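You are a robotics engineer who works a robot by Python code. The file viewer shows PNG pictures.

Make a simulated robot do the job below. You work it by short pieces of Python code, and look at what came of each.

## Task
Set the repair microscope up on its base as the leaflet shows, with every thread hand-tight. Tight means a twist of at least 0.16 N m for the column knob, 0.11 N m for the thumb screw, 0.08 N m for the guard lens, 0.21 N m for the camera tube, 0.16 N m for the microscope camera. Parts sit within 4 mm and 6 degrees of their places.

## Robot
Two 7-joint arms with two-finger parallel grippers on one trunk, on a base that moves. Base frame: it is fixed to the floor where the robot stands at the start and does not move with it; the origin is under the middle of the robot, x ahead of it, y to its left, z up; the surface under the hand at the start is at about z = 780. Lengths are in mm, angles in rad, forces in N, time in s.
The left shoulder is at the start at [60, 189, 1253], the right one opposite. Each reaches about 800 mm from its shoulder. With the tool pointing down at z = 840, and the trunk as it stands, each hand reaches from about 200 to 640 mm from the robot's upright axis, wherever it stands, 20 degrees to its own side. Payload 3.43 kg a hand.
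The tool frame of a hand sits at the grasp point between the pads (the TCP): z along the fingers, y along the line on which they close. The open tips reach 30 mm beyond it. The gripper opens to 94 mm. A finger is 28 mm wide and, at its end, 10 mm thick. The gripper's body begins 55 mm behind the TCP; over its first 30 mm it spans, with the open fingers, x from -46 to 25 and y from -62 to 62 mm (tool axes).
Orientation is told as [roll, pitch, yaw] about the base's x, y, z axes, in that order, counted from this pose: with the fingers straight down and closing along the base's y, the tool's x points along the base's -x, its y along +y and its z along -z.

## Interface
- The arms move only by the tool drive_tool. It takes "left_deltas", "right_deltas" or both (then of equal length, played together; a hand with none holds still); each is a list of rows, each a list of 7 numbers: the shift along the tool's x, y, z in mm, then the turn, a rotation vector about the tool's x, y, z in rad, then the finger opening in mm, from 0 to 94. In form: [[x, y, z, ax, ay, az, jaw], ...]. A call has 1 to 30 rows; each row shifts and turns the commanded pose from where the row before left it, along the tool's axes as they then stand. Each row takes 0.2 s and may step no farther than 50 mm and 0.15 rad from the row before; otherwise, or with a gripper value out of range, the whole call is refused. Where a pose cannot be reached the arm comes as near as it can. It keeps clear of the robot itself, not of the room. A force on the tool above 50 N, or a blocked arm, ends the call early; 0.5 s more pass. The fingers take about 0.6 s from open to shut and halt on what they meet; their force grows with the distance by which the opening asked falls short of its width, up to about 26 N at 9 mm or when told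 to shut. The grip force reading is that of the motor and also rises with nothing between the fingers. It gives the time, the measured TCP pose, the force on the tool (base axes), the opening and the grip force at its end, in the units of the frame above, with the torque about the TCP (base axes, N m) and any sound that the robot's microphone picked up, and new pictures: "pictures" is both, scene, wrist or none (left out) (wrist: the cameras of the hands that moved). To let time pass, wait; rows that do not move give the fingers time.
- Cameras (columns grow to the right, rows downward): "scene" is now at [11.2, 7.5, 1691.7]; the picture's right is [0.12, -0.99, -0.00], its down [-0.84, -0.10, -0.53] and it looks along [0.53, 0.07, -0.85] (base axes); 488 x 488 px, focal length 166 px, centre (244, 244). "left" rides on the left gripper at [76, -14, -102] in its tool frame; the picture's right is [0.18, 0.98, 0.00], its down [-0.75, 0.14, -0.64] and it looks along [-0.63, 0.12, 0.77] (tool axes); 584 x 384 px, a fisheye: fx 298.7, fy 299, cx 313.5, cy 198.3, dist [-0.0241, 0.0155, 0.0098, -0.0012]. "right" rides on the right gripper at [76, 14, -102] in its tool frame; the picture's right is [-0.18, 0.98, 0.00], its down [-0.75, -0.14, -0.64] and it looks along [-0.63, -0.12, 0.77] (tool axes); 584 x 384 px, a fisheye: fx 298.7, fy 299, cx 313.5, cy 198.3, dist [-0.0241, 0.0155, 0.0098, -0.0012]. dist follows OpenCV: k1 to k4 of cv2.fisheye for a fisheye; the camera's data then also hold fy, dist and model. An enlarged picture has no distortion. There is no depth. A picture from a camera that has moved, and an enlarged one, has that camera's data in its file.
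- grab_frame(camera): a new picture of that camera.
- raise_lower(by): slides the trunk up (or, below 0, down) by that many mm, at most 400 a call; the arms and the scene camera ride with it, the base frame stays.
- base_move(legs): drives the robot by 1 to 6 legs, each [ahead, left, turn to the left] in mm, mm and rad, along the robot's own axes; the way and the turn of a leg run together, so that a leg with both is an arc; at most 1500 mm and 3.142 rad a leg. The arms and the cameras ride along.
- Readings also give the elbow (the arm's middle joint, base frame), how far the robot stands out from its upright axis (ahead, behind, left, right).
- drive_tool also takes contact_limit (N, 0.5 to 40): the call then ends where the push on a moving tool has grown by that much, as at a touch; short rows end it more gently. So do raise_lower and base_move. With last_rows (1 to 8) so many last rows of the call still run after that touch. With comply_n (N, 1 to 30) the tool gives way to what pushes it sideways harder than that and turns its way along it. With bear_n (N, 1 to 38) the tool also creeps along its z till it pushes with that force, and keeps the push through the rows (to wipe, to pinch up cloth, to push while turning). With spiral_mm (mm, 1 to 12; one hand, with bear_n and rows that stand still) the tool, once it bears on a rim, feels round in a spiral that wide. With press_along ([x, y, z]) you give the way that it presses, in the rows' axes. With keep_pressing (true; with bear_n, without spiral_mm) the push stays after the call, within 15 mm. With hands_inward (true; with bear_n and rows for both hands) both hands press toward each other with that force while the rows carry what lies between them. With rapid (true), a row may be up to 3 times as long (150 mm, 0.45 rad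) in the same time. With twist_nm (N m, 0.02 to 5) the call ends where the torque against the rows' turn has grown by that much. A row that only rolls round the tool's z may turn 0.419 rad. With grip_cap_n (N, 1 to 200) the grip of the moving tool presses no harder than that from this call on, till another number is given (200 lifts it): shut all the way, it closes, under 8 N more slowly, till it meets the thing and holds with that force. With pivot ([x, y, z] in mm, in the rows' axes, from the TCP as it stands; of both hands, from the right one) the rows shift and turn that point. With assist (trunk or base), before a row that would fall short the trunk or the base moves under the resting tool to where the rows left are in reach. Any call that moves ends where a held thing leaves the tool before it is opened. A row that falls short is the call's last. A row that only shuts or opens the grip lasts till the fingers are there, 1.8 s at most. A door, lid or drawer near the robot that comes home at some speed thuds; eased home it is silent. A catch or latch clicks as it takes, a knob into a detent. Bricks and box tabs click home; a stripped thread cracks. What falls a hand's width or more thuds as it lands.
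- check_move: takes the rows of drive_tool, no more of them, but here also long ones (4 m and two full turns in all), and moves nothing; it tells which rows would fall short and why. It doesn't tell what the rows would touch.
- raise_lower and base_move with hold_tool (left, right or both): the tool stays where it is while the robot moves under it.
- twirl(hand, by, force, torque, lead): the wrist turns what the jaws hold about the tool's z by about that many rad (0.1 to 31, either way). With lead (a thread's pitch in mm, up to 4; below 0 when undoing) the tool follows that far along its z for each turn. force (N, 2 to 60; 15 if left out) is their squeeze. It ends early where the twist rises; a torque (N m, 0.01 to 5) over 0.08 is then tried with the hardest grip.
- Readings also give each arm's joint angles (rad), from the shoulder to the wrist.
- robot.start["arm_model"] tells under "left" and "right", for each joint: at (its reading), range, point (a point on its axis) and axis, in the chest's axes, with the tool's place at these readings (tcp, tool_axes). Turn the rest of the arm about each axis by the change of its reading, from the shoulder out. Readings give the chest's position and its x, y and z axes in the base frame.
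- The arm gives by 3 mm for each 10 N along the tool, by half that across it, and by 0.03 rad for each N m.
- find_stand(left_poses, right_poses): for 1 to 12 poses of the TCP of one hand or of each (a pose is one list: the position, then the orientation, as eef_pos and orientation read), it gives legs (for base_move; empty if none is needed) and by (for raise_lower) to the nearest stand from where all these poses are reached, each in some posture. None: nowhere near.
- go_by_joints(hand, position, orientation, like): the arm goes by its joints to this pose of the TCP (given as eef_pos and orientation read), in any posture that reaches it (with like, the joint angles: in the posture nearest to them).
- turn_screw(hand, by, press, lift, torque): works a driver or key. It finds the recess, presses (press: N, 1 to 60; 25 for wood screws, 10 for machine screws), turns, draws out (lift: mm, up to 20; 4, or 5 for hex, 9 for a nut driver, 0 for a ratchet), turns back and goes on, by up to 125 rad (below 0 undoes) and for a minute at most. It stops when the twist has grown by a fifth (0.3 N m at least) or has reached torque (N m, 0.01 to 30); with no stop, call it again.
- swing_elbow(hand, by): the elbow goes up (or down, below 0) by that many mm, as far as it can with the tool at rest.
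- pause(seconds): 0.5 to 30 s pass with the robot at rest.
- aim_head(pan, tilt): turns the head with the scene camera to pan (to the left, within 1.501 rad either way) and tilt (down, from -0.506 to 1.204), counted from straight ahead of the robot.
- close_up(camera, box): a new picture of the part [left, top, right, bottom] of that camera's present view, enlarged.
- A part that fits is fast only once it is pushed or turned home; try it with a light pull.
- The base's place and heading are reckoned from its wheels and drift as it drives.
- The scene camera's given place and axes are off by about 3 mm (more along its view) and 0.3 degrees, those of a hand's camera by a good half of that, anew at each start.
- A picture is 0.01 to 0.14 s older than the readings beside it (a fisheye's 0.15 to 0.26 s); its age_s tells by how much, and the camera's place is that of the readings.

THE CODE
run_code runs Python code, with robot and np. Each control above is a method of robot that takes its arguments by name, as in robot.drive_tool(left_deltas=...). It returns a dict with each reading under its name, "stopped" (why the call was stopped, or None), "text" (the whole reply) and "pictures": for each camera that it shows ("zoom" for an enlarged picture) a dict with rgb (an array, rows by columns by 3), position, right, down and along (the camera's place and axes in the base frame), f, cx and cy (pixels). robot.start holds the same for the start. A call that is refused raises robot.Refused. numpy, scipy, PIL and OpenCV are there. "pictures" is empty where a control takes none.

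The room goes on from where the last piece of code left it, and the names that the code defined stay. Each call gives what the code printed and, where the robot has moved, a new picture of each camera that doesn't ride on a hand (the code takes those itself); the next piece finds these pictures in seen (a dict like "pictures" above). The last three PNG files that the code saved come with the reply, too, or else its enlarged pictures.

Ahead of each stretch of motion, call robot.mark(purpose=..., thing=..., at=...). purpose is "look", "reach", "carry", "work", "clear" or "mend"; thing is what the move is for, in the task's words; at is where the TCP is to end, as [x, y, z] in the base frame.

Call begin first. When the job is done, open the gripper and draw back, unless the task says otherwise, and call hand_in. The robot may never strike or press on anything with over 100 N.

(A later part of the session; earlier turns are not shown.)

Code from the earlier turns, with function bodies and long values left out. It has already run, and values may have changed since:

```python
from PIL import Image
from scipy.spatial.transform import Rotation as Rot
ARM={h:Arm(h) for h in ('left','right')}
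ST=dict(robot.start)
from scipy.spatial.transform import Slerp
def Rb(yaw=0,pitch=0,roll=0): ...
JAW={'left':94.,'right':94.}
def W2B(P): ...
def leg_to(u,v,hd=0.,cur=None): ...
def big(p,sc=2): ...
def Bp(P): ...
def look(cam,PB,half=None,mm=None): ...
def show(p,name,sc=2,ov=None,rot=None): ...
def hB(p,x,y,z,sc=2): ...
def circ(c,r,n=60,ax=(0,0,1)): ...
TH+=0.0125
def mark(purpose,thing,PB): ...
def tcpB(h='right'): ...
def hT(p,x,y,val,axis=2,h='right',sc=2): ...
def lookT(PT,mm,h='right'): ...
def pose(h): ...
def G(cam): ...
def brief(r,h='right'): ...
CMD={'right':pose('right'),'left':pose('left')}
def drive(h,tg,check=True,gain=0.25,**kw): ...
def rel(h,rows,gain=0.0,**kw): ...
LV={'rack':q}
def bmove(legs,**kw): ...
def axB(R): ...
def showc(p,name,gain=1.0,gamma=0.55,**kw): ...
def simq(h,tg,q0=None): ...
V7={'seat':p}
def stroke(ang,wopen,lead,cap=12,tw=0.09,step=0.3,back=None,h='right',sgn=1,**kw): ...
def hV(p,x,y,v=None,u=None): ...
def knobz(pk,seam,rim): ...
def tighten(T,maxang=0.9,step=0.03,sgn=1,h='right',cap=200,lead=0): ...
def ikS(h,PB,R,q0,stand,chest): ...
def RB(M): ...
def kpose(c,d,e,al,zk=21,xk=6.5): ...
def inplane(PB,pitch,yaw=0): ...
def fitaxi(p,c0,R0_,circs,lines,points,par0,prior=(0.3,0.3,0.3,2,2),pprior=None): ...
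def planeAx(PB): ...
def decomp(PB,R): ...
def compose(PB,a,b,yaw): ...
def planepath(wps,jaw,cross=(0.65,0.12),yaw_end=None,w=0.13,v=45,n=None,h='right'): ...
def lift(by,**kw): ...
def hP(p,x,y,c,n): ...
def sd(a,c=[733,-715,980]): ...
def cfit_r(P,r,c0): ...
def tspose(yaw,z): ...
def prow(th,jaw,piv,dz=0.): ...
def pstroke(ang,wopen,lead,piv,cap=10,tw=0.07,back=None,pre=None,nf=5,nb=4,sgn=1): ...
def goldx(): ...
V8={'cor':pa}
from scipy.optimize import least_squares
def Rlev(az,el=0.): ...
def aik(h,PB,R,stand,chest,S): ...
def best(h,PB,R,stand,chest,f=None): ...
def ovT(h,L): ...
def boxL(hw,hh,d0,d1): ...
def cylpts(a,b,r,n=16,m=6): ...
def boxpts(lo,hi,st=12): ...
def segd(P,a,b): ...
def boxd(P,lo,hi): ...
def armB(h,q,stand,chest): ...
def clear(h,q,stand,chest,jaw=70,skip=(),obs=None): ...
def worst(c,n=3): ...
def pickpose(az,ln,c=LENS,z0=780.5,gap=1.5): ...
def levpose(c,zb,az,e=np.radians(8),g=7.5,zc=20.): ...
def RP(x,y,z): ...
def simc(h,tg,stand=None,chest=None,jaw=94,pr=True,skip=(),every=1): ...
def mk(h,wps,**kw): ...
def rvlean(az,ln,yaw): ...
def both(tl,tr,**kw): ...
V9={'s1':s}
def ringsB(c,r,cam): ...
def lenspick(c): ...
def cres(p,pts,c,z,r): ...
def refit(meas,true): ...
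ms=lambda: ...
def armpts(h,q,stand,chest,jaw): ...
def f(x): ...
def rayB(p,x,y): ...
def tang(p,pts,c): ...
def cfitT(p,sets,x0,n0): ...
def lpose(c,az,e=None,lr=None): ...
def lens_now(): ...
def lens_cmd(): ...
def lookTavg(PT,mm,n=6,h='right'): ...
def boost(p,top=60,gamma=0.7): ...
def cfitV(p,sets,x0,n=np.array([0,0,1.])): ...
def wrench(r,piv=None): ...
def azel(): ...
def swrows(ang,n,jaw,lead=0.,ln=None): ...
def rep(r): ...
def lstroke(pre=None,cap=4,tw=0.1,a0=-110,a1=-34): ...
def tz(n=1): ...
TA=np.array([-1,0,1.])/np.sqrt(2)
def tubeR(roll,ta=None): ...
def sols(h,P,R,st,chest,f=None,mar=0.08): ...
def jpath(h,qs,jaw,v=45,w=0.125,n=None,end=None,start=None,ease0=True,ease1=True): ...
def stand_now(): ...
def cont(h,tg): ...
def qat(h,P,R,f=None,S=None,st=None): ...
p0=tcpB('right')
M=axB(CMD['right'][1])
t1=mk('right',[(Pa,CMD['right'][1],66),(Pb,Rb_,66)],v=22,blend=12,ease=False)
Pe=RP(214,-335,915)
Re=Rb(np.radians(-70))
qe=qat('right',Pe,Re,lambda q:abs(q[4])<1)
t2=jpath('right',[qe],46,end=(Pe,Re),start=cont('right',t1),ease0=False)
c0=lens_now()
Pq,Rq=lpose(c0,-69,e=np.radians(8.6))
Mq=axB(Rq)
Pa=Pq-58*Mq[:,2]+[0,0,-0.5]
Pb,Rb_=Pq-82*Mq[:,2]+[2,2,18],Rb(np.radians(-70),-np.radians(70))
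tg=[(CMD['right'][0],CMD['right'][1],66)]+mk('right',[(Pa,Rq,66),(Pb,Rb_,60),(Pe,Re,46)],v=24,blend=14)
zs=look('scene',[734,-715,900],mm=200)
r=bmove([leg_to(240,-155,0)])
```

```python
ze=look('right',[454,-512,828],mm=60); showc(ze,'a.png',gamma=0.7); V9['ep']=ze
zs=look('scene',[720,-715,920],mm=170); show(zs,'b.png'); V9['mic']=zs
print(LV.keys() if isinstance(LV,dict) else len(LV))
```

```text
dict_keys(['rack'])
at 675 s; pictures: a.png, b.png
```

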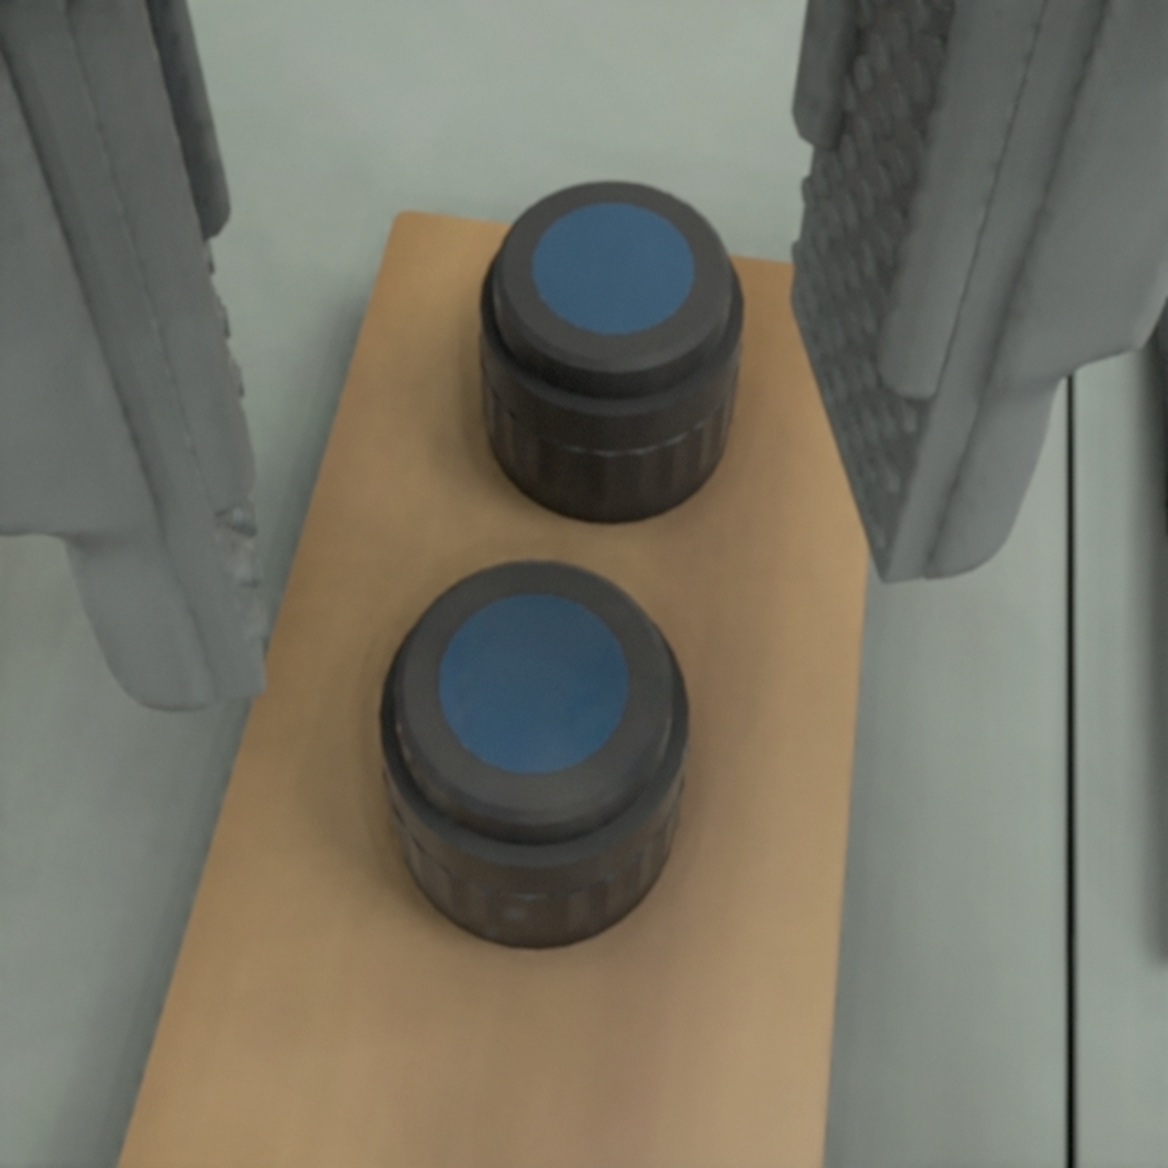

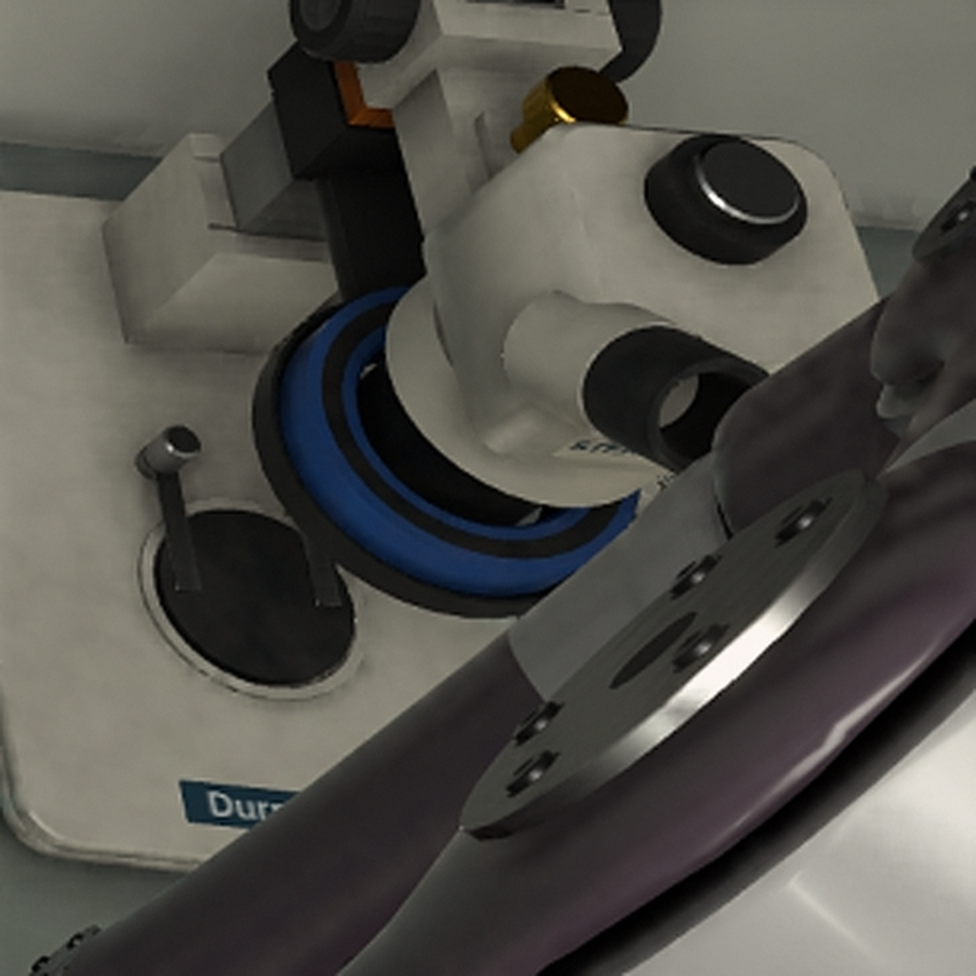

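```python
e1=dict(gl=[(440,683),(628,685),(535,594),(535,773)],sh=[(380,715),(689,715),(535,866),(420,812),(650,812)],bs=[(537,948),(430,897),(645,893)],tp=[(394,690),(676,690),(535,560)])
e2=dict(gl=[(533,267),(694,268),(613,202),(613,334)],sh=[(481,302),(743,305),(610,416)],bs=[(611,522),(510,480),(705,480)],tp=[(495,275),(731,278),(613,180)])
def f(x):
    o=[]
    for e,c in ((e1,x[0:2]),(e2,x[2:4])):
        o+=cres(ze,e['gl'],c,x[4],x[5])+cres(ze,e['sh'],c,x[6],x[7])+cres(ze,e['bs'],c,806.7,x[7]+0.3)+cres(ze,e['tp'],c,x[4]-1,x[8])
    return o
o=least_squares(f,[454,-490,454,-543,843,10,835,16,14.5]); print(o.x,np.abs(o.fun).max()); EP=[o.x[:2],o.x[2:4]]
print('plate',hB(zs,254,596,802),'port',hB(zs,748,179,1047))
# tube mouths from the left camera's picture at the side stand
l1=V9['l1']; print(W2B(l1['position']))
zt=V9['z2'] if 'z2' in V9 else V8['z2']
show(V7['headfront'],'a.png')
```

```text
[ 454.34 -491.34  454.58 -543.89  838.78    9.58  831.32   15.9    14.12] 0.253586356881609
plate [ 737.13 -710.03  802.  ] port [ 747.22 -715.03 1047.  ]
[ 553.47 -761.71 1246.84]
at 675 s; pictures: a.png
```

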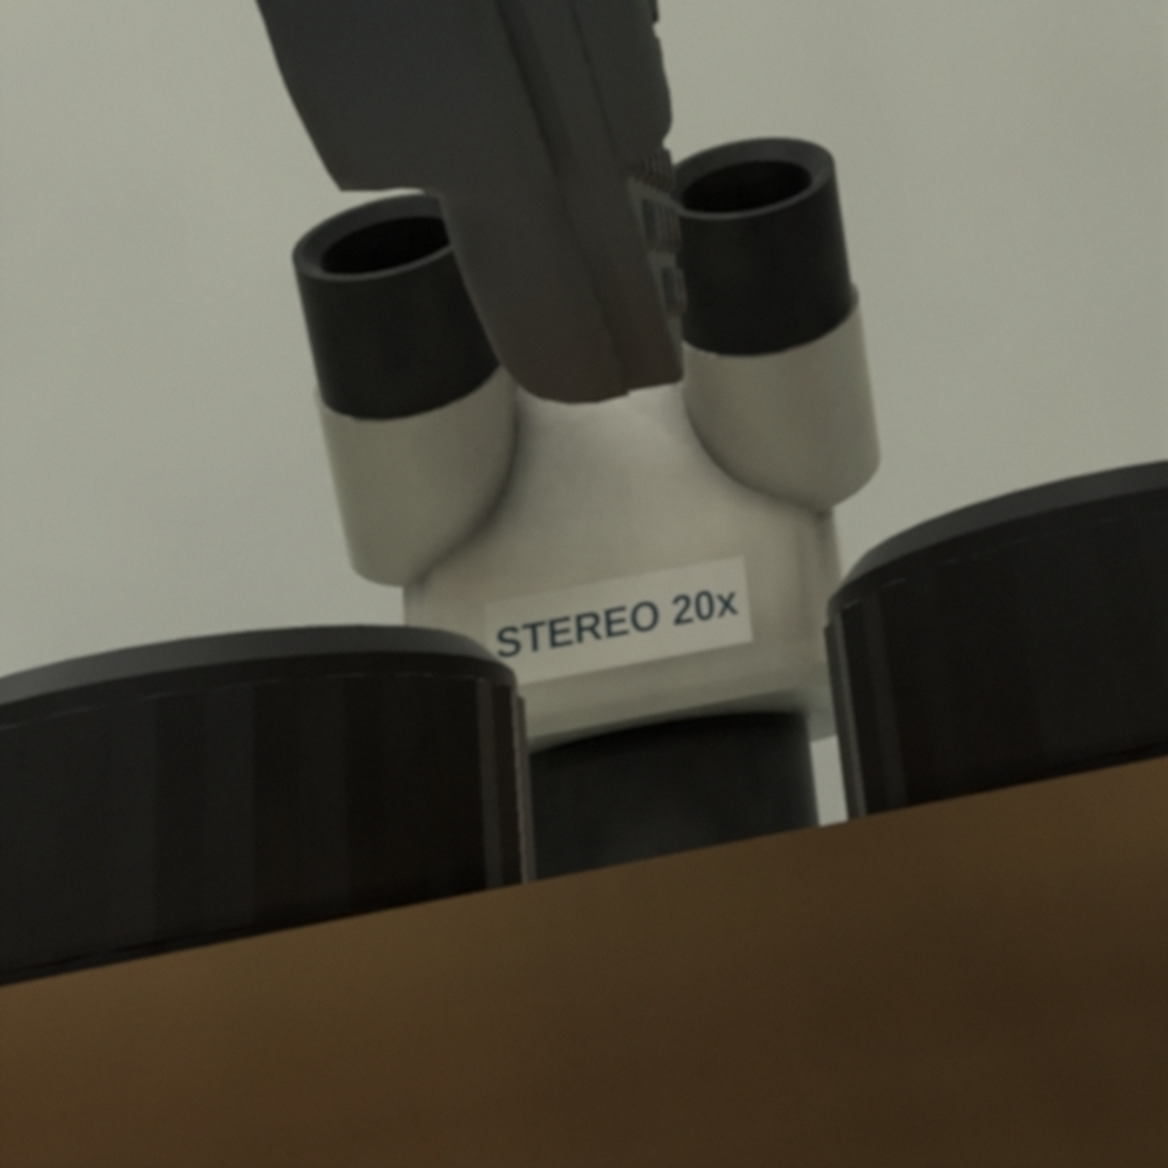

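```python
Pg=np.r_[EP[0],842.]
mark('reach','eyepiece',Pg)
r=drive('right',mk('right',[(Pg,Re,46)],v=22)); brief(r)
r=rel('right',[[0,0,0,0,0,0,0]],grip_cap_n=22)
mark('carry','eyepiece',np.array([666,-746,1052])+35*TA)
r=drive('right',mk('right',[(Pg+[0,0,42],Re,0)],v=12),contact_limit=8); brief(r)
ze=lookT([0,0,32],42); showc(ze,'a.png',gamma=0.7); V9['eph']=ze
```

```text
t=676.3 right B=[ 455.58 -490.89  840.4 ] eul=[  0.11   0.17 -69.95] F=[ 0.91 -0.14  0.7 ] T=[ 0.    0.01 -0.05] w=45.7 g=0.1 q=[ 0.76  0.99  0.94  1.54 -0.01 -0.33  0.47] chest=1314.1 stopped=None
    stops so far : 1
t=677.2 right B=[ 456.49 -490.49  841.3 ] eul=[ -0.29  -0.23 -69.95] F=[-1.8  -0.48 -0.5 ] T=[-0.06  0.09  0.03] w=30.8 g=20.6 q=[ 0.76  0.99  0.94  1.54  0.02 -0.33  0.45] chest=1314.0 stopped=None
    left_mean force : [0.06, -0.29, 0.01]
    right_mean force : [-0.99, -0.25, 0.22]
    stops so far : 1
t=679.5 right B=[ 456.4  -490.99  883.  ] eul=[ -0.23  -0.23 -69.83] F=[ 0.17 -0.39 -1.2 ] T=[ 0.    0.01 -0.02] w=30.8 g=20.1 q=[ 0.76  0.83  0.94  1.68  0.01 -0.32  0.45] chest=1314.1 stopped=None
    stops so far : 1
at 680 s; pictures: scene, a.png
```

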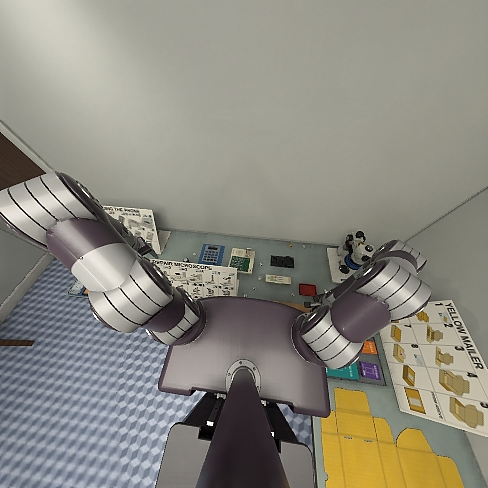

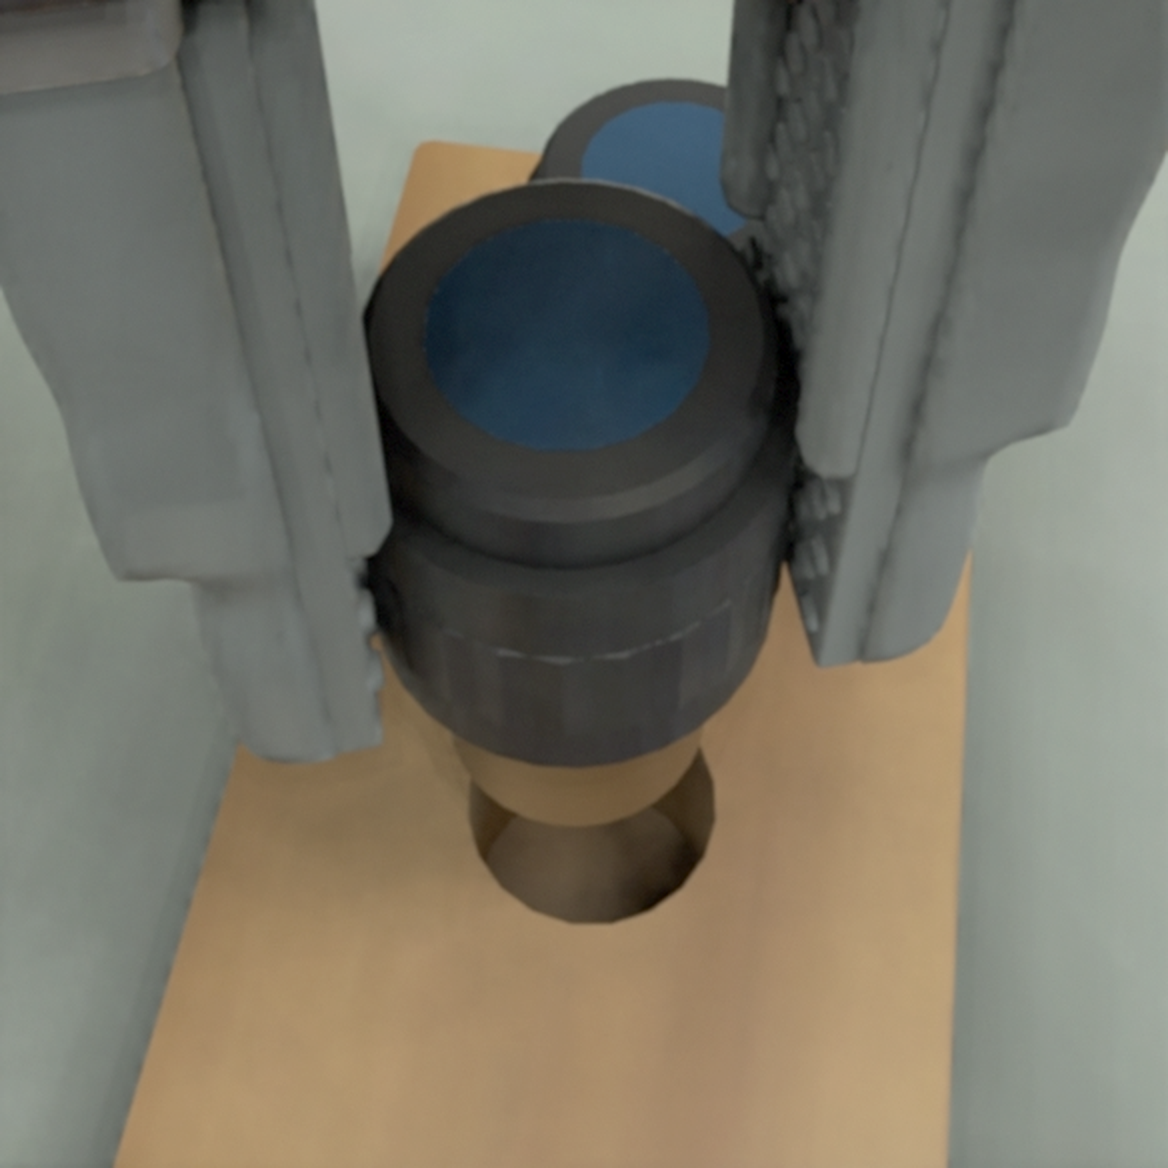

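```python
pR,RRm=pose('right'); MR=axB(RRm); n0=-MR[:,2]
sets=[([(426,335),(709,335),(567,219),(567,451),(468,252),(668,252),(465,415),(668,415)],32.1,9.58),([(580,766),(440,722),(720,715),(500,755),(660,752)],0,16.2),([(560,177),(420,245),(700,215)],31.3,14.12)]
c,e=cfitV(ze,sets,W2B(pR)+MR@[0,0,35],n0); ET=MR.T@(c-W2B(pR)); print(ET,e)
for rb in (11.0,11.6):
    o=least_squares(lambda z: cres(ze,[(578,826),(480,785),(680,775),(520,815),(635,810)],c[:2],z[0],rb),[c[2]-18]); print(rb,'barrel length',c[2]-o.x[0],np.round(o.fun,2))
print('barrel radius',tang(ze,[(452,733),(703,730)],c[:2]))
print('hole',[np.linalg.norm(hB(ze,x,y,806.7)[:2]-hB(ze,592,815,806.7)[:2]) for x,y in [(469,815),(716,810),(592,924)]])
MO=[np.array([667,-746,1052.]),np.array([667,-684,1052.])]
Rt=tubeR(np.radians(-60)); Ppre=MO[0]+(35+20+40)*TA
qe=qat('right',Ppre,Rt,lambda q:q[5]<0); print(qe)
tg=mk('right',[(tcpB('right')+[15,-25,70],Re,0),(Ppre+[-45,60,-25],Slerp([0,1],Rot.from_matrix([Re,Rt]))([0.8]).as_matrix()[0],0),(Ppre,Rt,0)],blend=50); Q=simc('right',[(a,b,32) for a,b,_ in tg])
tg2=jpath('right',[qe],0,end=(Ppre,Rt)); Q=simc('right',[(a,b,32) for a,b,_ in tg2])
```

```text
[ 0.5   0.05 33.52] 0.743671686345453
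11.0 barrel length 23.795559336714405 [-0.01 -0.1   0.25  0.   -0.07]
11.6 barrel length 22.032320646547987 [ 0.12 -0.24  0.04  0.05 -0.04]
barrel radius [[-10.94 824.23]
 [ 11.6  824.92]]
hole [np.float64(11.789245047296465), np.float64(11.92112755033167), np.float64(10.40775324939661)]
[ 1.21  0.65  0.52  1.41 -1.83 -0.75 -0.21]
0 [ 459. -499.  904.] [ 0.77  0.76  0.92  1.74  0.01 -0.27  0.44] [0.] [('eyep', 28, 't2'), ('tray', 92, 't1')]
1 [ 468. -513.  941.] [ 0.79  0.64  0.87  1.82  0.   -0.18  0.43] [0.] [('eyep', 65, 't2'), ('tray', 120, 't1')]
2 [ 475. -525.  961.] [ 0.8   0.57  0.85  1.86  0.07 -0.17  0.26] [0.] [('eyep', 85, 't2'), ('tray', 137, 't1')]
3 [ 480. -537.  971.] [ 0.8   0.54  0.83  1.88  0.11 -0.21  0.1 ] [0.] [('eyep', 94, 't2'), ('tray', 146, 't1')]
4 [ 486. -549.  981.] [ 0.82  0.52  0.82  1.9   0.1  -0.24 -0.02] [0.] [('eyep', 103, 't2'), ('tray', 154, 't1')]
5 [ 492. -561.  991.] [ 0.84  0.49  0.81  1.91  0.06 -0.28 -0.12] [0.] [('eyep', 114, 't2'), ('tubes', 160, 'hous')]
6 [ 498. -573. 1000.] [ 0.86  0.46  0.81  1.92 -0.01 -0.31 -0.2 ] [0.] [('eyep', 126, 't1'), ('tubes', 155, 'hous')]
7 [ 504. -585. 1010.] [ 0.89  0.44  0.8   1.93 -0.09 -0.33 -0.27] [0.] [('eyep', 137, 't1'), ('tubes', 150, 'hous')]
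8 [ 510. -597. 1020.] [ 0.92  0.42  0.79  1.93 -0.19 -0.36 -0.32] [0.] [('tubes', 145, 'hous'), ('eyep', 149, 't1')]
9 [ 516. -609. 1030.] [ 0.95  0.41  0.78  1.92 -0.31 -0.38 -0.36] [0.] [('tubes', 130, 't2'), ('eyep', 161, 't1')]
10 [ 522. -620. 1040.] [ 0.99  0.41  0.76  1.92 -0.43 -0.4  -0.39] [0.] [('tubes', 116, 't2'), ('head', 152, 't2')]
11 [ 528. -632. 1050.] [ 1.03  0.41  0.72  1.92 -0.57 -0.42 -0.41] [0.] [('tubes', 102, 't2'), ('head', 141, 't2')]
12 [ 534. -644. 1059.] [ 1.06  0.43  0.68  1.91 -0.72 -0.45 -0.42] [0.] [('tubes', 92, 't2'), ('head', 131, 't2')]
13 [ 540. -656. 1069.] [ 1.1   0.45  0.64  1.9  -0.88 -0.47 -0.42] [0.] [('tubes', 83, 't2'), ('head', 124, 't2')]
14 [ 546. -668. 1079.] [ 1.13  0.48  0.58  1.88 -1.03 -0.5  -0.41] [0.] [('tubes', 78, 't2'), ('head', 118, 't2')]
15 [ 552. -680. 1089.] [ 1.16  0.51  0.52  1.86 -1.19 -0.54 -0.39] [0.] [('tubes', 76, 't2'), ('head', 114, 't2')]
16 [ 561. -694. 1097.] [ 1.18  0.56  0.46  1.82 -1.35 -0.57 -0.37] [0.] [('tubes', 74, 't2'), ('head', 109, 't2')]
17 [ 573. -711. 1104.] [ 1.19  0.63  0.4   1.75 -1.5  -0.62 -0.33] [0.] [('tubes', 70, 't2'), ('head', 103, 't2')]
18 [ 586. -728. 1111.] [ 1.2   0.69  0.33  1.67 -1.64 -0.67 -0.29] [0.] [('tubes', 66, 't2'), ('head', 99, 't2')]
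19 [ 595. -740. 1117.] [ 1.2   0.75  0.29  1.6  -1.74 -0.71 -0.27] [0.] [('tubes', 63, 't2'), ('head', 97, 't2')]
20 [ 600. -746. 1119.] [ 1.2   0.77  0.27  1.56 -1.78 -0.74 -0.26] [0.] [('tubes', 62, 't1'), ('head', 96, 't2')]
0 [ 465. -500.  886.] [ 0.77  0.82  0.93  1.67 -0.04 -0.32  0.44] [0.] [('eyep', 9, 't2'), ('table', 74, 't2')]
1 [ 484. -518.  891.] [ 0.79  0.81  0.91  1.66 -0.14 -0.34  0.41] [0.] [('eyep', 14, 't2'), ('tray', 69, 't1')]
2 [ 503. -535.  898.] [ 0.82  0.8   0.89  1.64 -0.23 -0.36  0.38] [0.] [('eyep', 21, 't2'), ('tray', 71, 't1')]
3 [ 521. -552.  906.] [ 0.84  0.79  0.87  1.63 -0.32 -0.38  0.35] [0.] [('eyep', 41, 't2'), ('tray', 76, 't1')]
4 [ 537. -569.  915.] [ 0.86  0.78  0.85  1.61 -0.42 -0.41  0.31] [0.] [('eyep', 68, 't2'), ('tray', 87, 't1')]
5 [ 553. -586.  926.] [ 0.88  0.78  0.83  1.6  -0.51 -0.43  0.28] [0.] [('eyep', 96, 't2'), ('tray', 102, 't1')]
6 [ 567. -601.  938.] [ 0.9   0.77  0.8   1.59 -0.6  -0.45  0.25] [0.] [('tubes', 100, 'hous'), ('key', 114, 't2')]
7 [ 580. -616.  951.] [ 0.93  0.76  0.78  1.58 -0.69 -0.47  0.21] [0.] [('tubes', 80, 'hous'), ('ring', 102, 't2')]
8 [ 591. -631.  964.] [ 0.95  0.76  0.75  1.56 -0.78 -0.5   0.18] [0.] [('tubes', 63, 'hous'), ('ring', 85, 't2')]
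9 [ 600. -645.  978.] [ 0.97  0.75  0.72  1.55 -0.87 -0.52  0.14] [0.] [('tubes', 52, 'hous'), ('head', 68, 't2')]
10 [ 608. -657.  993.] [ 0.99  0.74  0.7   1.54 -0.97 -0.54  0.11] [0.] [('tubes', 49, 'hous'), ('head', 56, 't2')]
11 [ 614. -670. 1008.] [ 1.02  0.74  0.67  1.53 -1.06 -0.57  0.07] [0.] [('tubes', 35, 'f2'), ('head', 48, 't2')]
12 [ 619. -681. 1023.] [ 1.04  0.73  0.65  1.52 -1.15 -0.59  0.04] [0.] [('tubes', 23, 't2'), ('head', 41, 't2')]
13 [ 622. -692. 1037.] [ 1.06  0.72  0.62  1.51 -1.24 -0.61  0.  ] [0.] [('tubes', 16, 't2'), ('head', 35, 't2')]
14 [ 623. -702. 1052.] [ 1.08  0.72  0.59  1.5  -1.33 -0.63 -0.03] [0.] [('tubes', 7, 't2'), ('head', 35, 't2')]
15 [ 622. -711. 1066.] [ 1.11  0.71  0.57  1.48 -1.43 -0.66 -0.07] [0.] [('tubes', 8, 't1'), ('head', 43, 't2')]
16 [ 619. -720. 1080.] [ 1.13  0.7   0.54  1.47 -1.52 -0.68 -0.1 ] [0.] [('tubes', 19, 't1'), ('head', 55, 't2')]
17 [ 615. -729. 1093.] [ 1.15  0.7   0.51  1.46 -1.62 -0.7  -0.14] [0.] [('tubes', 33, 't1'), ('head', 67, 't2')]
18 [ 609. -737. 1106.] [ 1.17  0.69  0.49  1.45 -1.71 -0.72 -0.17] [0.] [('tubes', 46, 't1'), ('head', 80, 't1')]
19 [ 603. -743. 1115.] [ 1.19  0.68  0.47  1.44 -1.79 -0.74 -0.2 ] [0.] [('tubes', 56, 't1'), ('head', 91, 't2')]
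20 [ 600. -746. 1119.] [ 1.2   0.68  0.46  1.43 -1.82 -0.75 -0.21] [0.1] [('tubes', 62, 't1'), ('head', 96, 't2')]
at 680 s; pictures: none, as the robot has not moved
```

```python
def slR(Ra,Rb2,f): return Slerp([0,1],Rot.from_matrix([Ra,Rb2]))([f]).as_matrix()[0]
Ppre=MO[0]+(56+35)*TA
tg=mk('right',[(tcpB('right')+[18,-25,60],slR(Re,Rt,0.15),0),(Ppre+[-40,55,-25],slR(Re,Rt,0.8),0),(Ppre,Rt,0)],blend=50); Q=simc('right',[(a,b,32) for a,b,_ in tg],every=4); print(Q[:,5].max())
r=drive('right',tg); brief(r)
def circ3(c,n,r):
    n=np.array(n,float); e=np.cross(n,[0,1,0.]); e/=np.linalg.norm(e); t=np.linspace(0,2*np.pi,60); return np.array(c)+r*(np.outer(np.cos(t),e)+np.outer(np.sin(t),np.cross(n,e)))
zt=look('right',MO[0]+[0,20,0],mm=75); showc(zt,'a.png',gamma=0.7,ov=[circ3(MO[0],TA,15),circ3(MO[1],TA,15)]); V9['tubeA']=zt
showc(zt,'b.png',gamma=0.6)
```

```text
0 [ 458. -496.  895.] [ 0.76  0.79  0.94  1.72  0.03 -0.33  0.37] [0.] [('eyep', 19, 't2'), ('table', 84, 't2')]
4 [ 488. -545.  968.] [ 0.81  0.54  0.9   1.89  0.03 -0.43 -0.17] [0.] [('eyep', 90, 't2'), ('tray', 141, 't1')]
8 [ 519. -606. 1019.] [ 0.96  0.43  0.82  1.9  -0.34 -0.46 -0.45] [0.] [('tubes', 128, 't2'), ('eyep', 151, 't1')]
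12 [ 550. -667. 1071.] [ 1.11  0.49  0.61  1.85 -0.99 -0.5  -0.42] [0.] [('tubes', 71, 't2'), ('head', 112, 't2')]
16 [ 590. -729. 1109.] [ 1.19  0.7   0.34  1.65 -1.64 -0.66 -0.29] [0.] [('tubes', 60, 't2'), ('head', 94, 't2')]
18 [ 603. -746. 1116.] [ 1.19  0.78  0.28  1.55 -1.78 -0.74 -0.26] [0.] [('tubes', 58, 't1'), ('head', 92, 't2')]
-0.32577411270969625
t=683.8 right B=[ 604.3  -746.63 1114.8 ] eul=[-40.39 -20.91  67.62] F=[-0.42 -0.26 -0.7 ] T=[-0.   -0.01 -0.01] w=30.8 g=20.6 q=[ 1.2   0.77  0.29  1.55 -1.78 -0.74 -0.25] chest=1313.9 stopped=None
    stops so far : 1
at 684 s; pictures: scene, a.png, b.png
```

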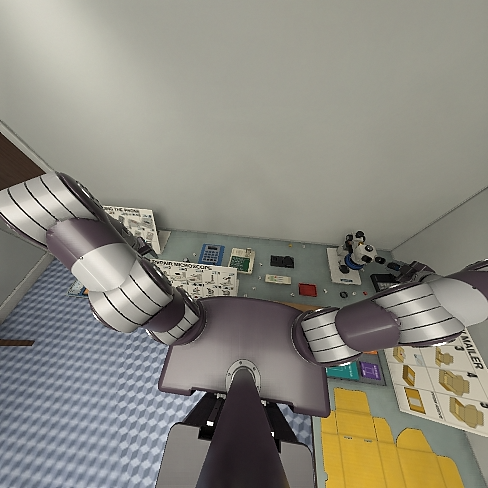

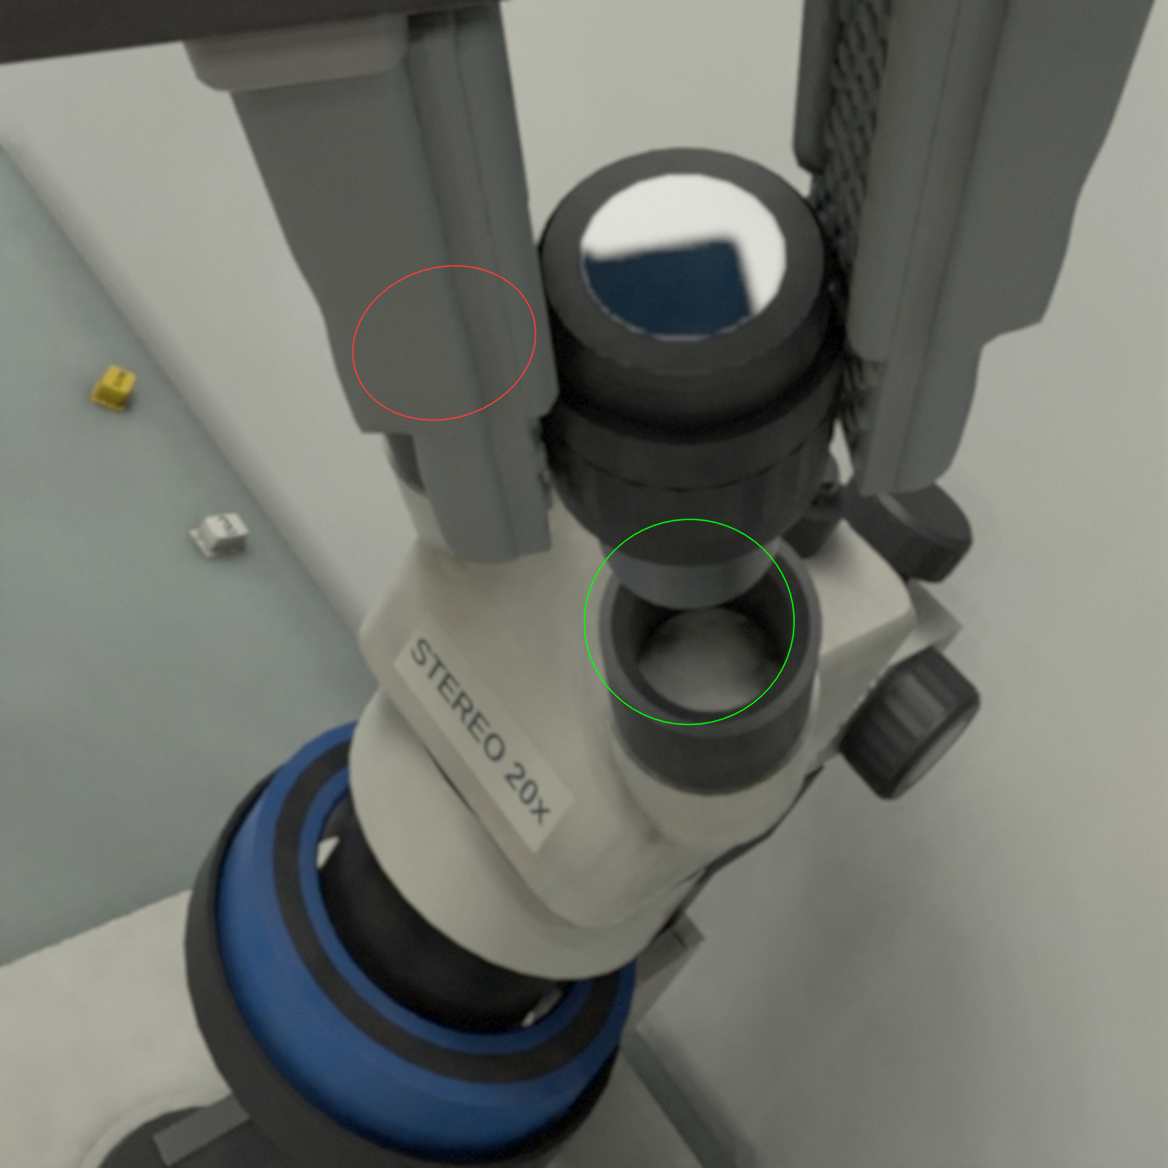

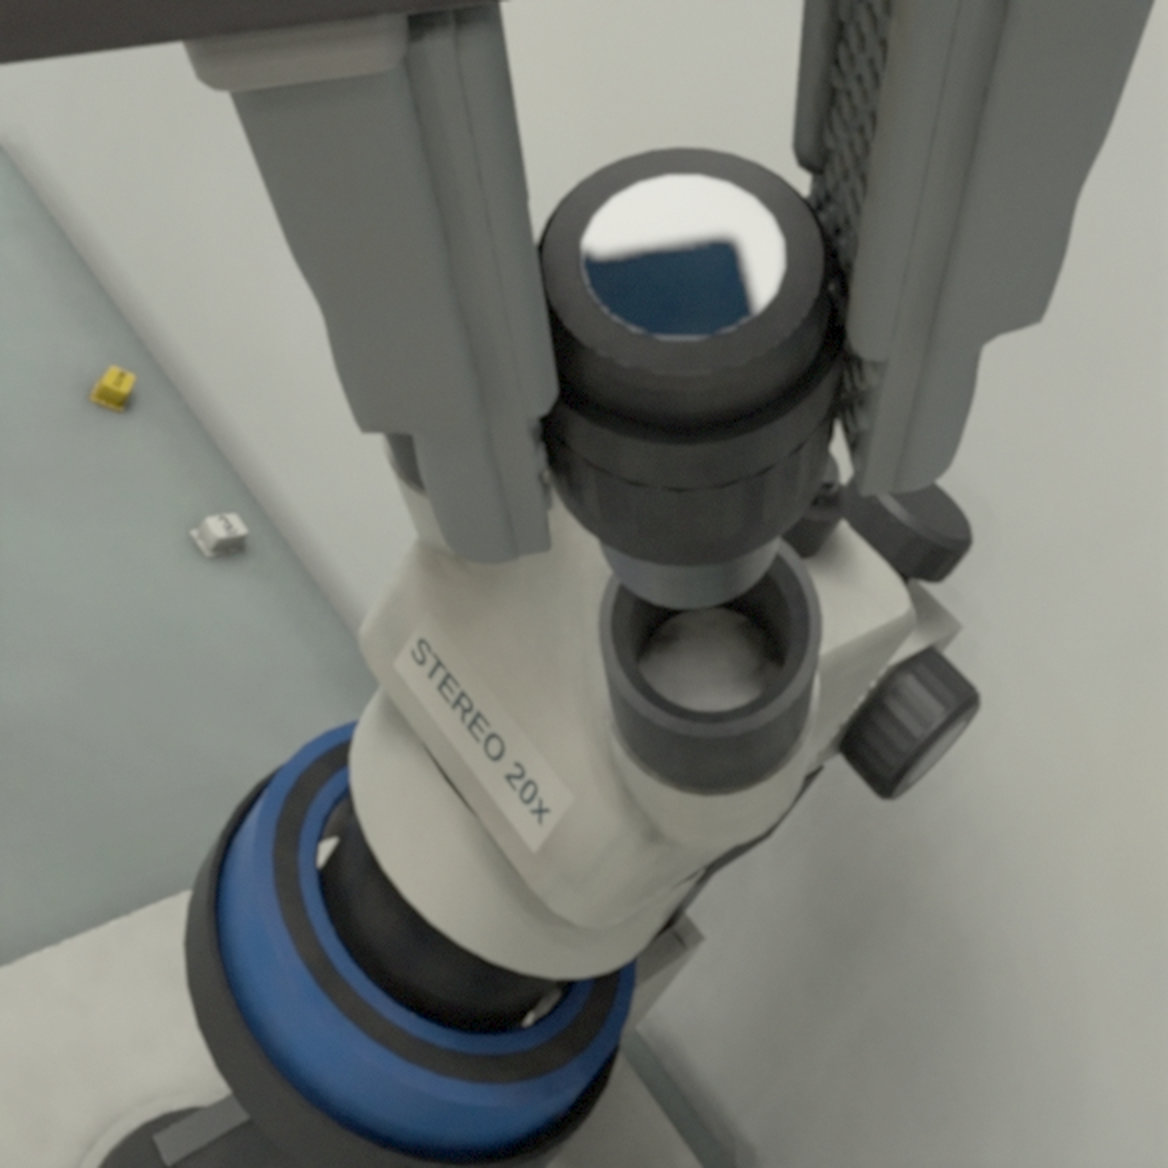

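```python
zt2=look('right',MO[0]+[-2,-1,2],mm=30); showc(zt2,'a.png',gamma=0.6); V9['tubeB']=zt2
z2=V8['z2']; print(W2B(z2['position']))
for nm,a,b in [('upper',(948,539),(1053,590)),('lower',(906,603),(1005,659)),('upper white',(835,482),(945,537)),('lower white',(800,540),(903,603))]:
    A_,B_=hV(z2,*a,v=-684),hV(z2,*b,v=-684); d=B_-A_; print(nm,A_,B_,np.degrees(np.arctan2(d[2],-d[0])))
show(V7['hds2'],'b.png'); show(V7['hd3'],'c.png')
```

```text
[ 359.7   306.78 1120.16]
upper [ 690.14 -684.   1047.37] [ 670.78 -684.   1067.46] 46.05263732979108
lower [ 668.91 -684.   1028.04] [ 648.81 -684.   1046.69] 42.868130177194324
upper white [ 713.52 -684.   1024.19] [ 690.9  -684.   1046.85] 45.037984822196755
lower white [ 693.32 -684.   1006.79] [ 668.96 -684.   1027.24] 40.00885682655595
at 684 s; pictures: a.png, b.png, c.png
```

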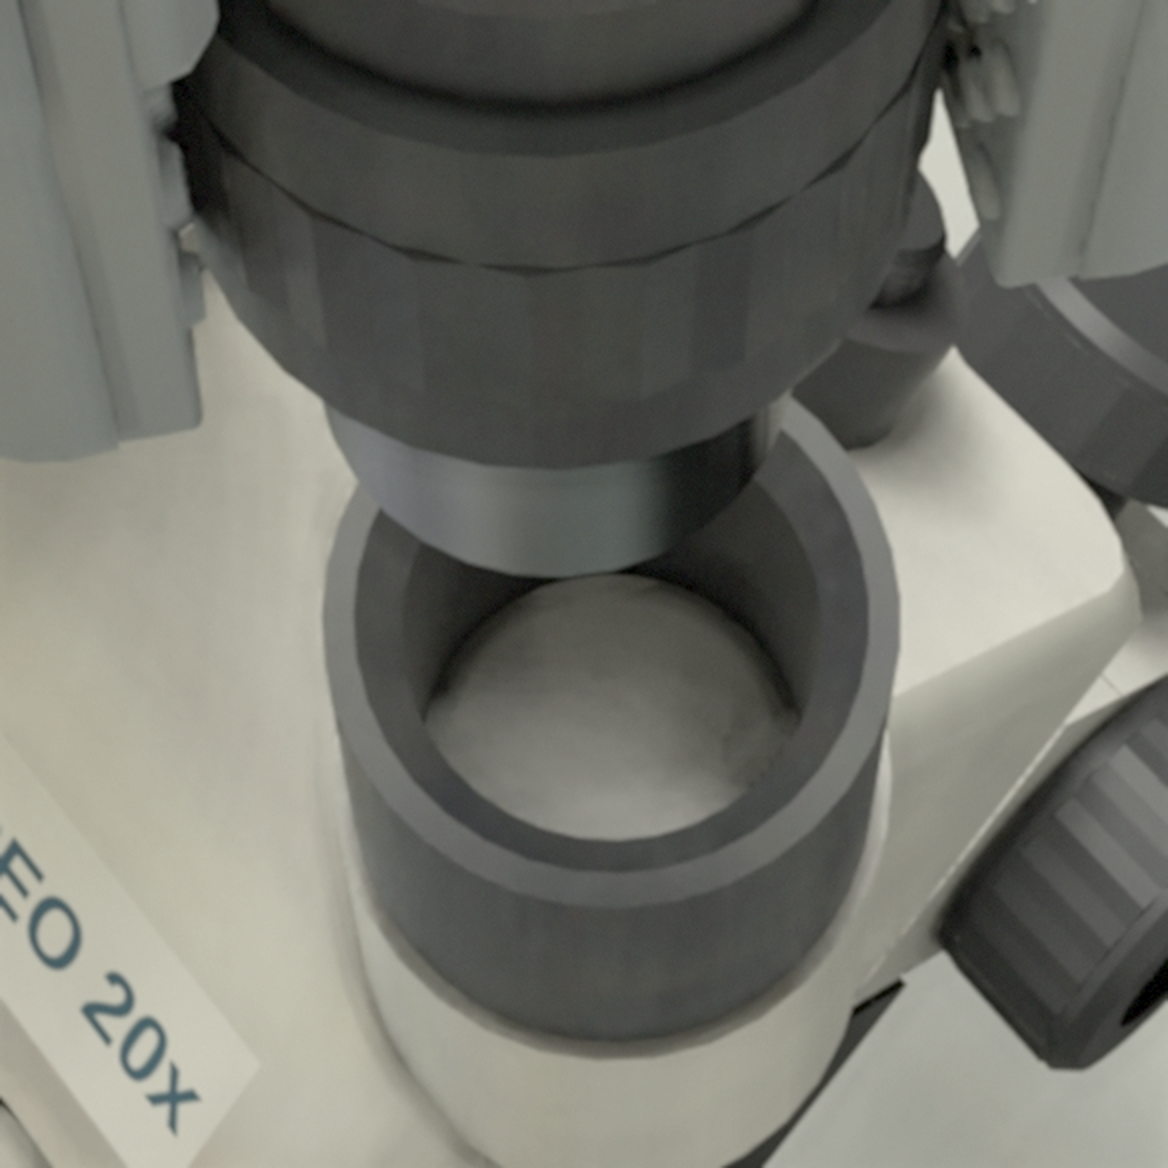

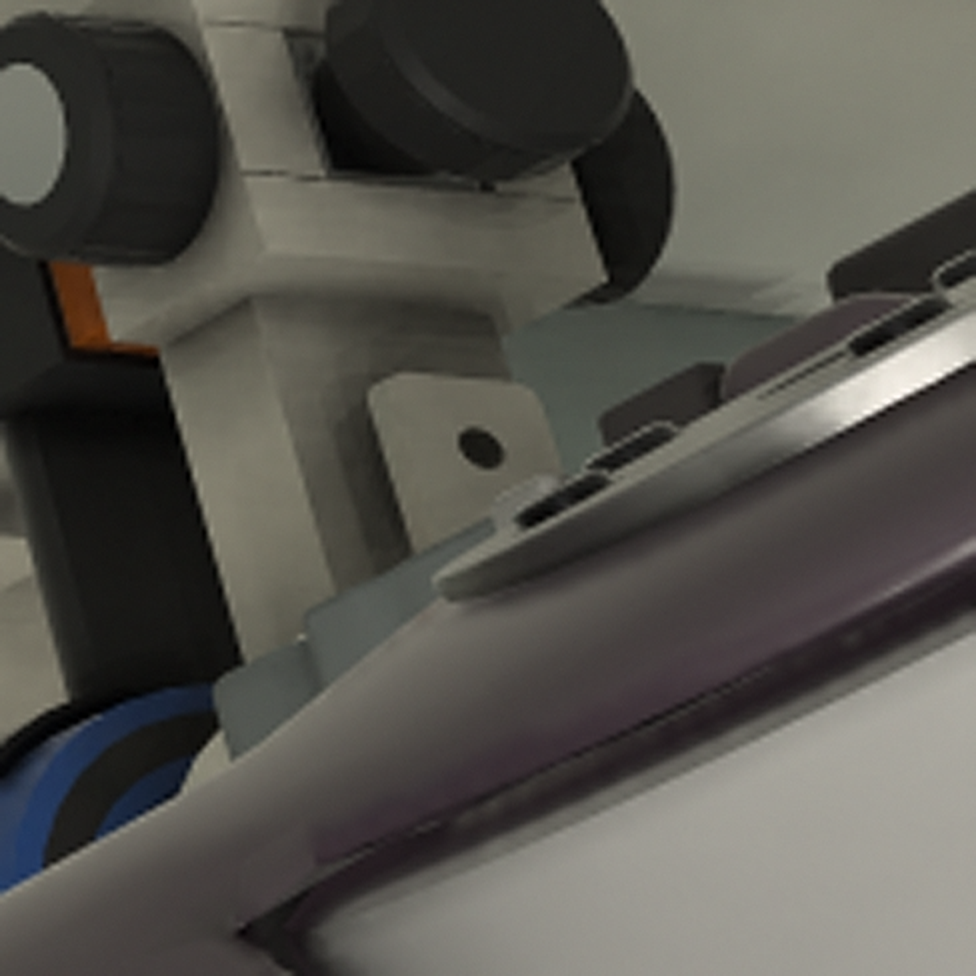

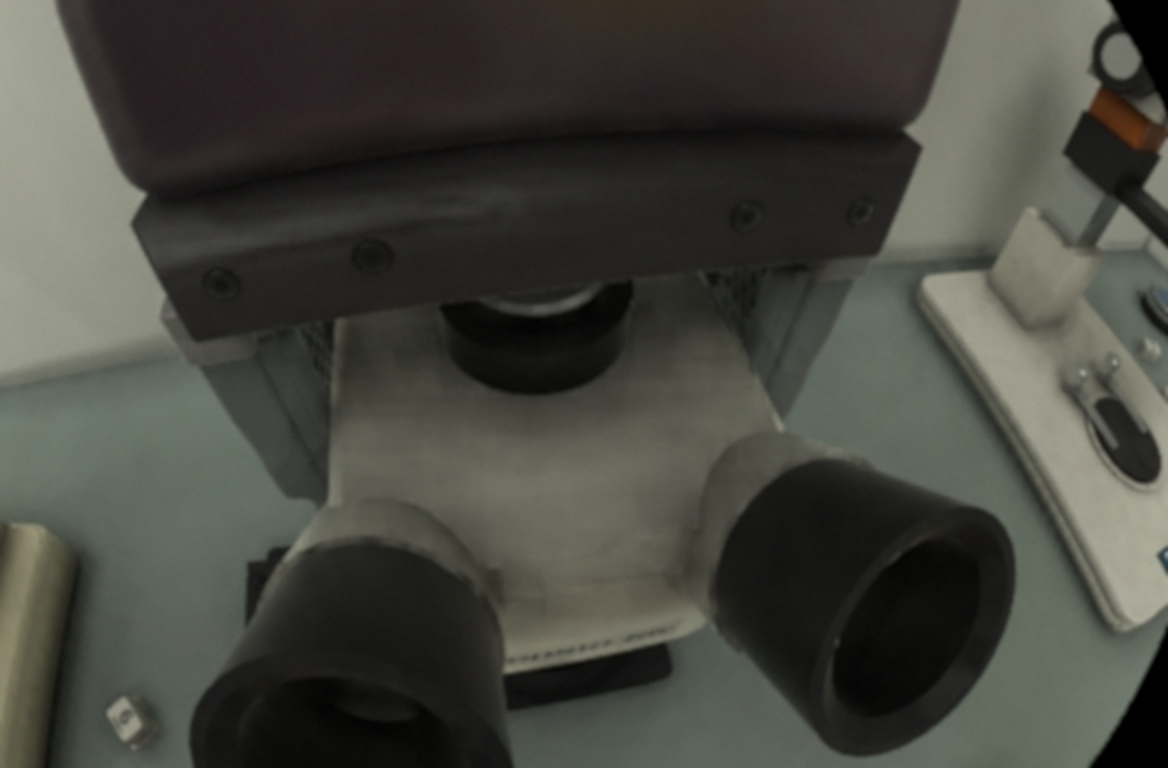

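```python
mo=[(323,615),(340,725),(400,830),(500,890),(612,907),(730,887),(830,820),(886,715),(901,615),(880,515),(830,430),(355,490)]
mc=[(355,615),(372,715),(430,800),(520,857),(612,871),(720,853),(810,790),(858,700),(869,615),(845,515),(800,450)]
for R_ in (14.5,15,15.5,16):
    c,e=cfitV(zt2,[(mo,0,R_),(mc,0,R_*0.889)],MO[0],TA); print(R_,c,e)
l1=V9['l1']; im=big(l1,6)[::-1,::-1]; Image.fromarray(np.ascontiguousarray((255*(im[560*3:760*3,170*3:480*3]/255.)**0.6).astype(np.uint8))).save('a.png')
h3=V7['hd3']
A_=[(812,690),(822,735),(860,755),(920,735),(985,660),(1015,580),(1000,520),(965,505),(910,525),(850,590)]
print(cfitT(h3,[(A_,0,15.)],hV(h3,912,628,u=W2B(h3['position'])[0]+25),TA), W2B(h3['position']))
```

```text
14.5 [ 651.14 -754.29 1063.34] 0.3396972771264599
15 [ 656.49 -752.52 1060.23] 0.351415273624754
15.5 [ 661.84 -750.75 1057.11] 0.3631308139087182
16 [ 667.19 -748.98 1054.  ] 0.37484816319732894
(array([ 682.13, -406.14,  943.29]), array([-0.71, -0.01,  0.7 ]), array([], dtype=float64), np.float64(0.3117154730998781)) [ 680.   -364.46  998.74]
at 684 s; pictures: a.png
```

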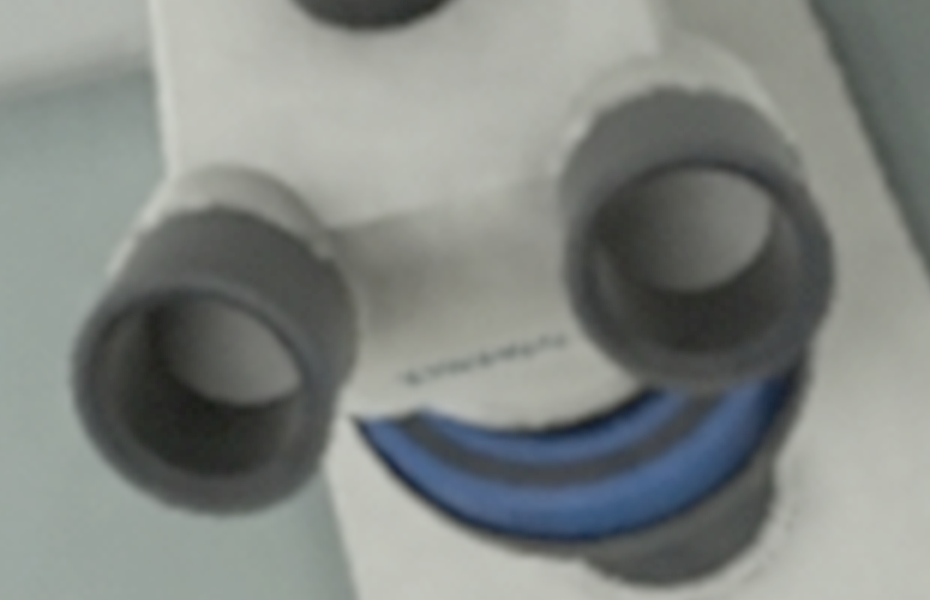

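```python
cm,e=cfitV(zt2,[(mo,0,16.),(mc,0,14.22)],MO[0],TA)
pR,RRm=pose('right'); MR=axB(RRm); mT=MR.T@(cm-W2B(pR)); print('mouth in tool',mT,'axis in tool',MR.T@TA)
print(cfitT(zt2,[(mo,0,16.),(mc,0,14.22),([(385,925),(480,1012),(612,1043),(740,1012),(835,920)],-28,16.)],cm,TA))
ba=[(335,430),(380,510),(460,561),(560,578),(660,555),(745,490),(785,410)]
for rb in (11.3,11.6):
  for zz in (55,56,57):
    P_=np.array([hT(zt2,x,y,zz) for x,y in ba]); o=least_squares(lambda c:np.linalg.norm(P_[:,:2]-c,axis=1)-rb,[0,0]); print(rb,zz,o.x,np.abs(o.fun).max())
```

```text
mouth in tool [ 1.23 -3.02 88.85] axis in tool [-0.  0. -1.]
(array([ 667.62, -748.78, 1053.79]), array([-0.72, -0.03,  0.69]), array([], dtype=float64), np.float64(0.3846558659238149))
11.3 55 [1.36 0.03] 0.16985104855162092
11.3 56 [ 0.98 -0.04] 0.12878104899104414
11.3 57 [ 0.6  -0.11] 0.13382504592933486
11.6 55 [ 0.98 -0.02] 0.3388295743994263
11.6 56 [ 0.6 -0.1] 0.3005658532501929
11.6 57 [ 0.22 -0.17] 0.26162700048373466
at 684 s; pictures: none, as the robot has not moved
```

```python
mark('carry','eyepiece',cm+33.5*TA)
r=rel('right',[[0.3,-1.5,9,0,0,0,0],[0.3,-1.45,12,0,0,0,0],[0,0,6,0,0,0,0]])
zt=lookT([0,0,56],30); showc(zt,'a.png',gamma=0.6)
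p0=pose('right')[0]
r=rel('right',[[0,0,2.5,0,0,0,0]]*14,comply_n=1.5,contact_limit=7); print('advance',RRm.T@(pose('right')[0]-p0), 'F tool',RRm.T@np.array(r['right_contact_force']))
zt=lookT([0,0,34],40); showc(zt,'b.png',gamma=0.6)
```

```text
t=685.4 right B=[ 623.67 -748.67 1098.4 ] eul=[-40.39 -20.91  67.56] F=[-0.22 -0.56 -1.3 ] T=[0.   0.   0.01] w=30.8 g=20.9 q=[ 1.16  0.83  0.28  1.49 -1.75 -0.72 -0.25] chest=1313.9 stopped=None
    stops so far : 1
t=688.8 right B=[ 642.98 -748.65 1077.6 ] eul=[-40.68 -20.97  67.68] F=[-3.05  0.43  2.7 ] T=[ 0.08 -0.08  0.05] w=30.8 g=20.2 q=[ 1.11  0.91  0.28  1.41 -1.72 -0.7  -0.24] chest=1314.5 stopped=stopped in row 14 (right hand): the force on the tool changed by as much as was asked; the commanded pose now lies on the row's line, as far along as the tool got
    stops so far : 1
advance [ 1.12  0.94 28.57] F tool [-0.25  0.45 -4.06]
at 689 s; pictures: scene, a.png, b.png
```

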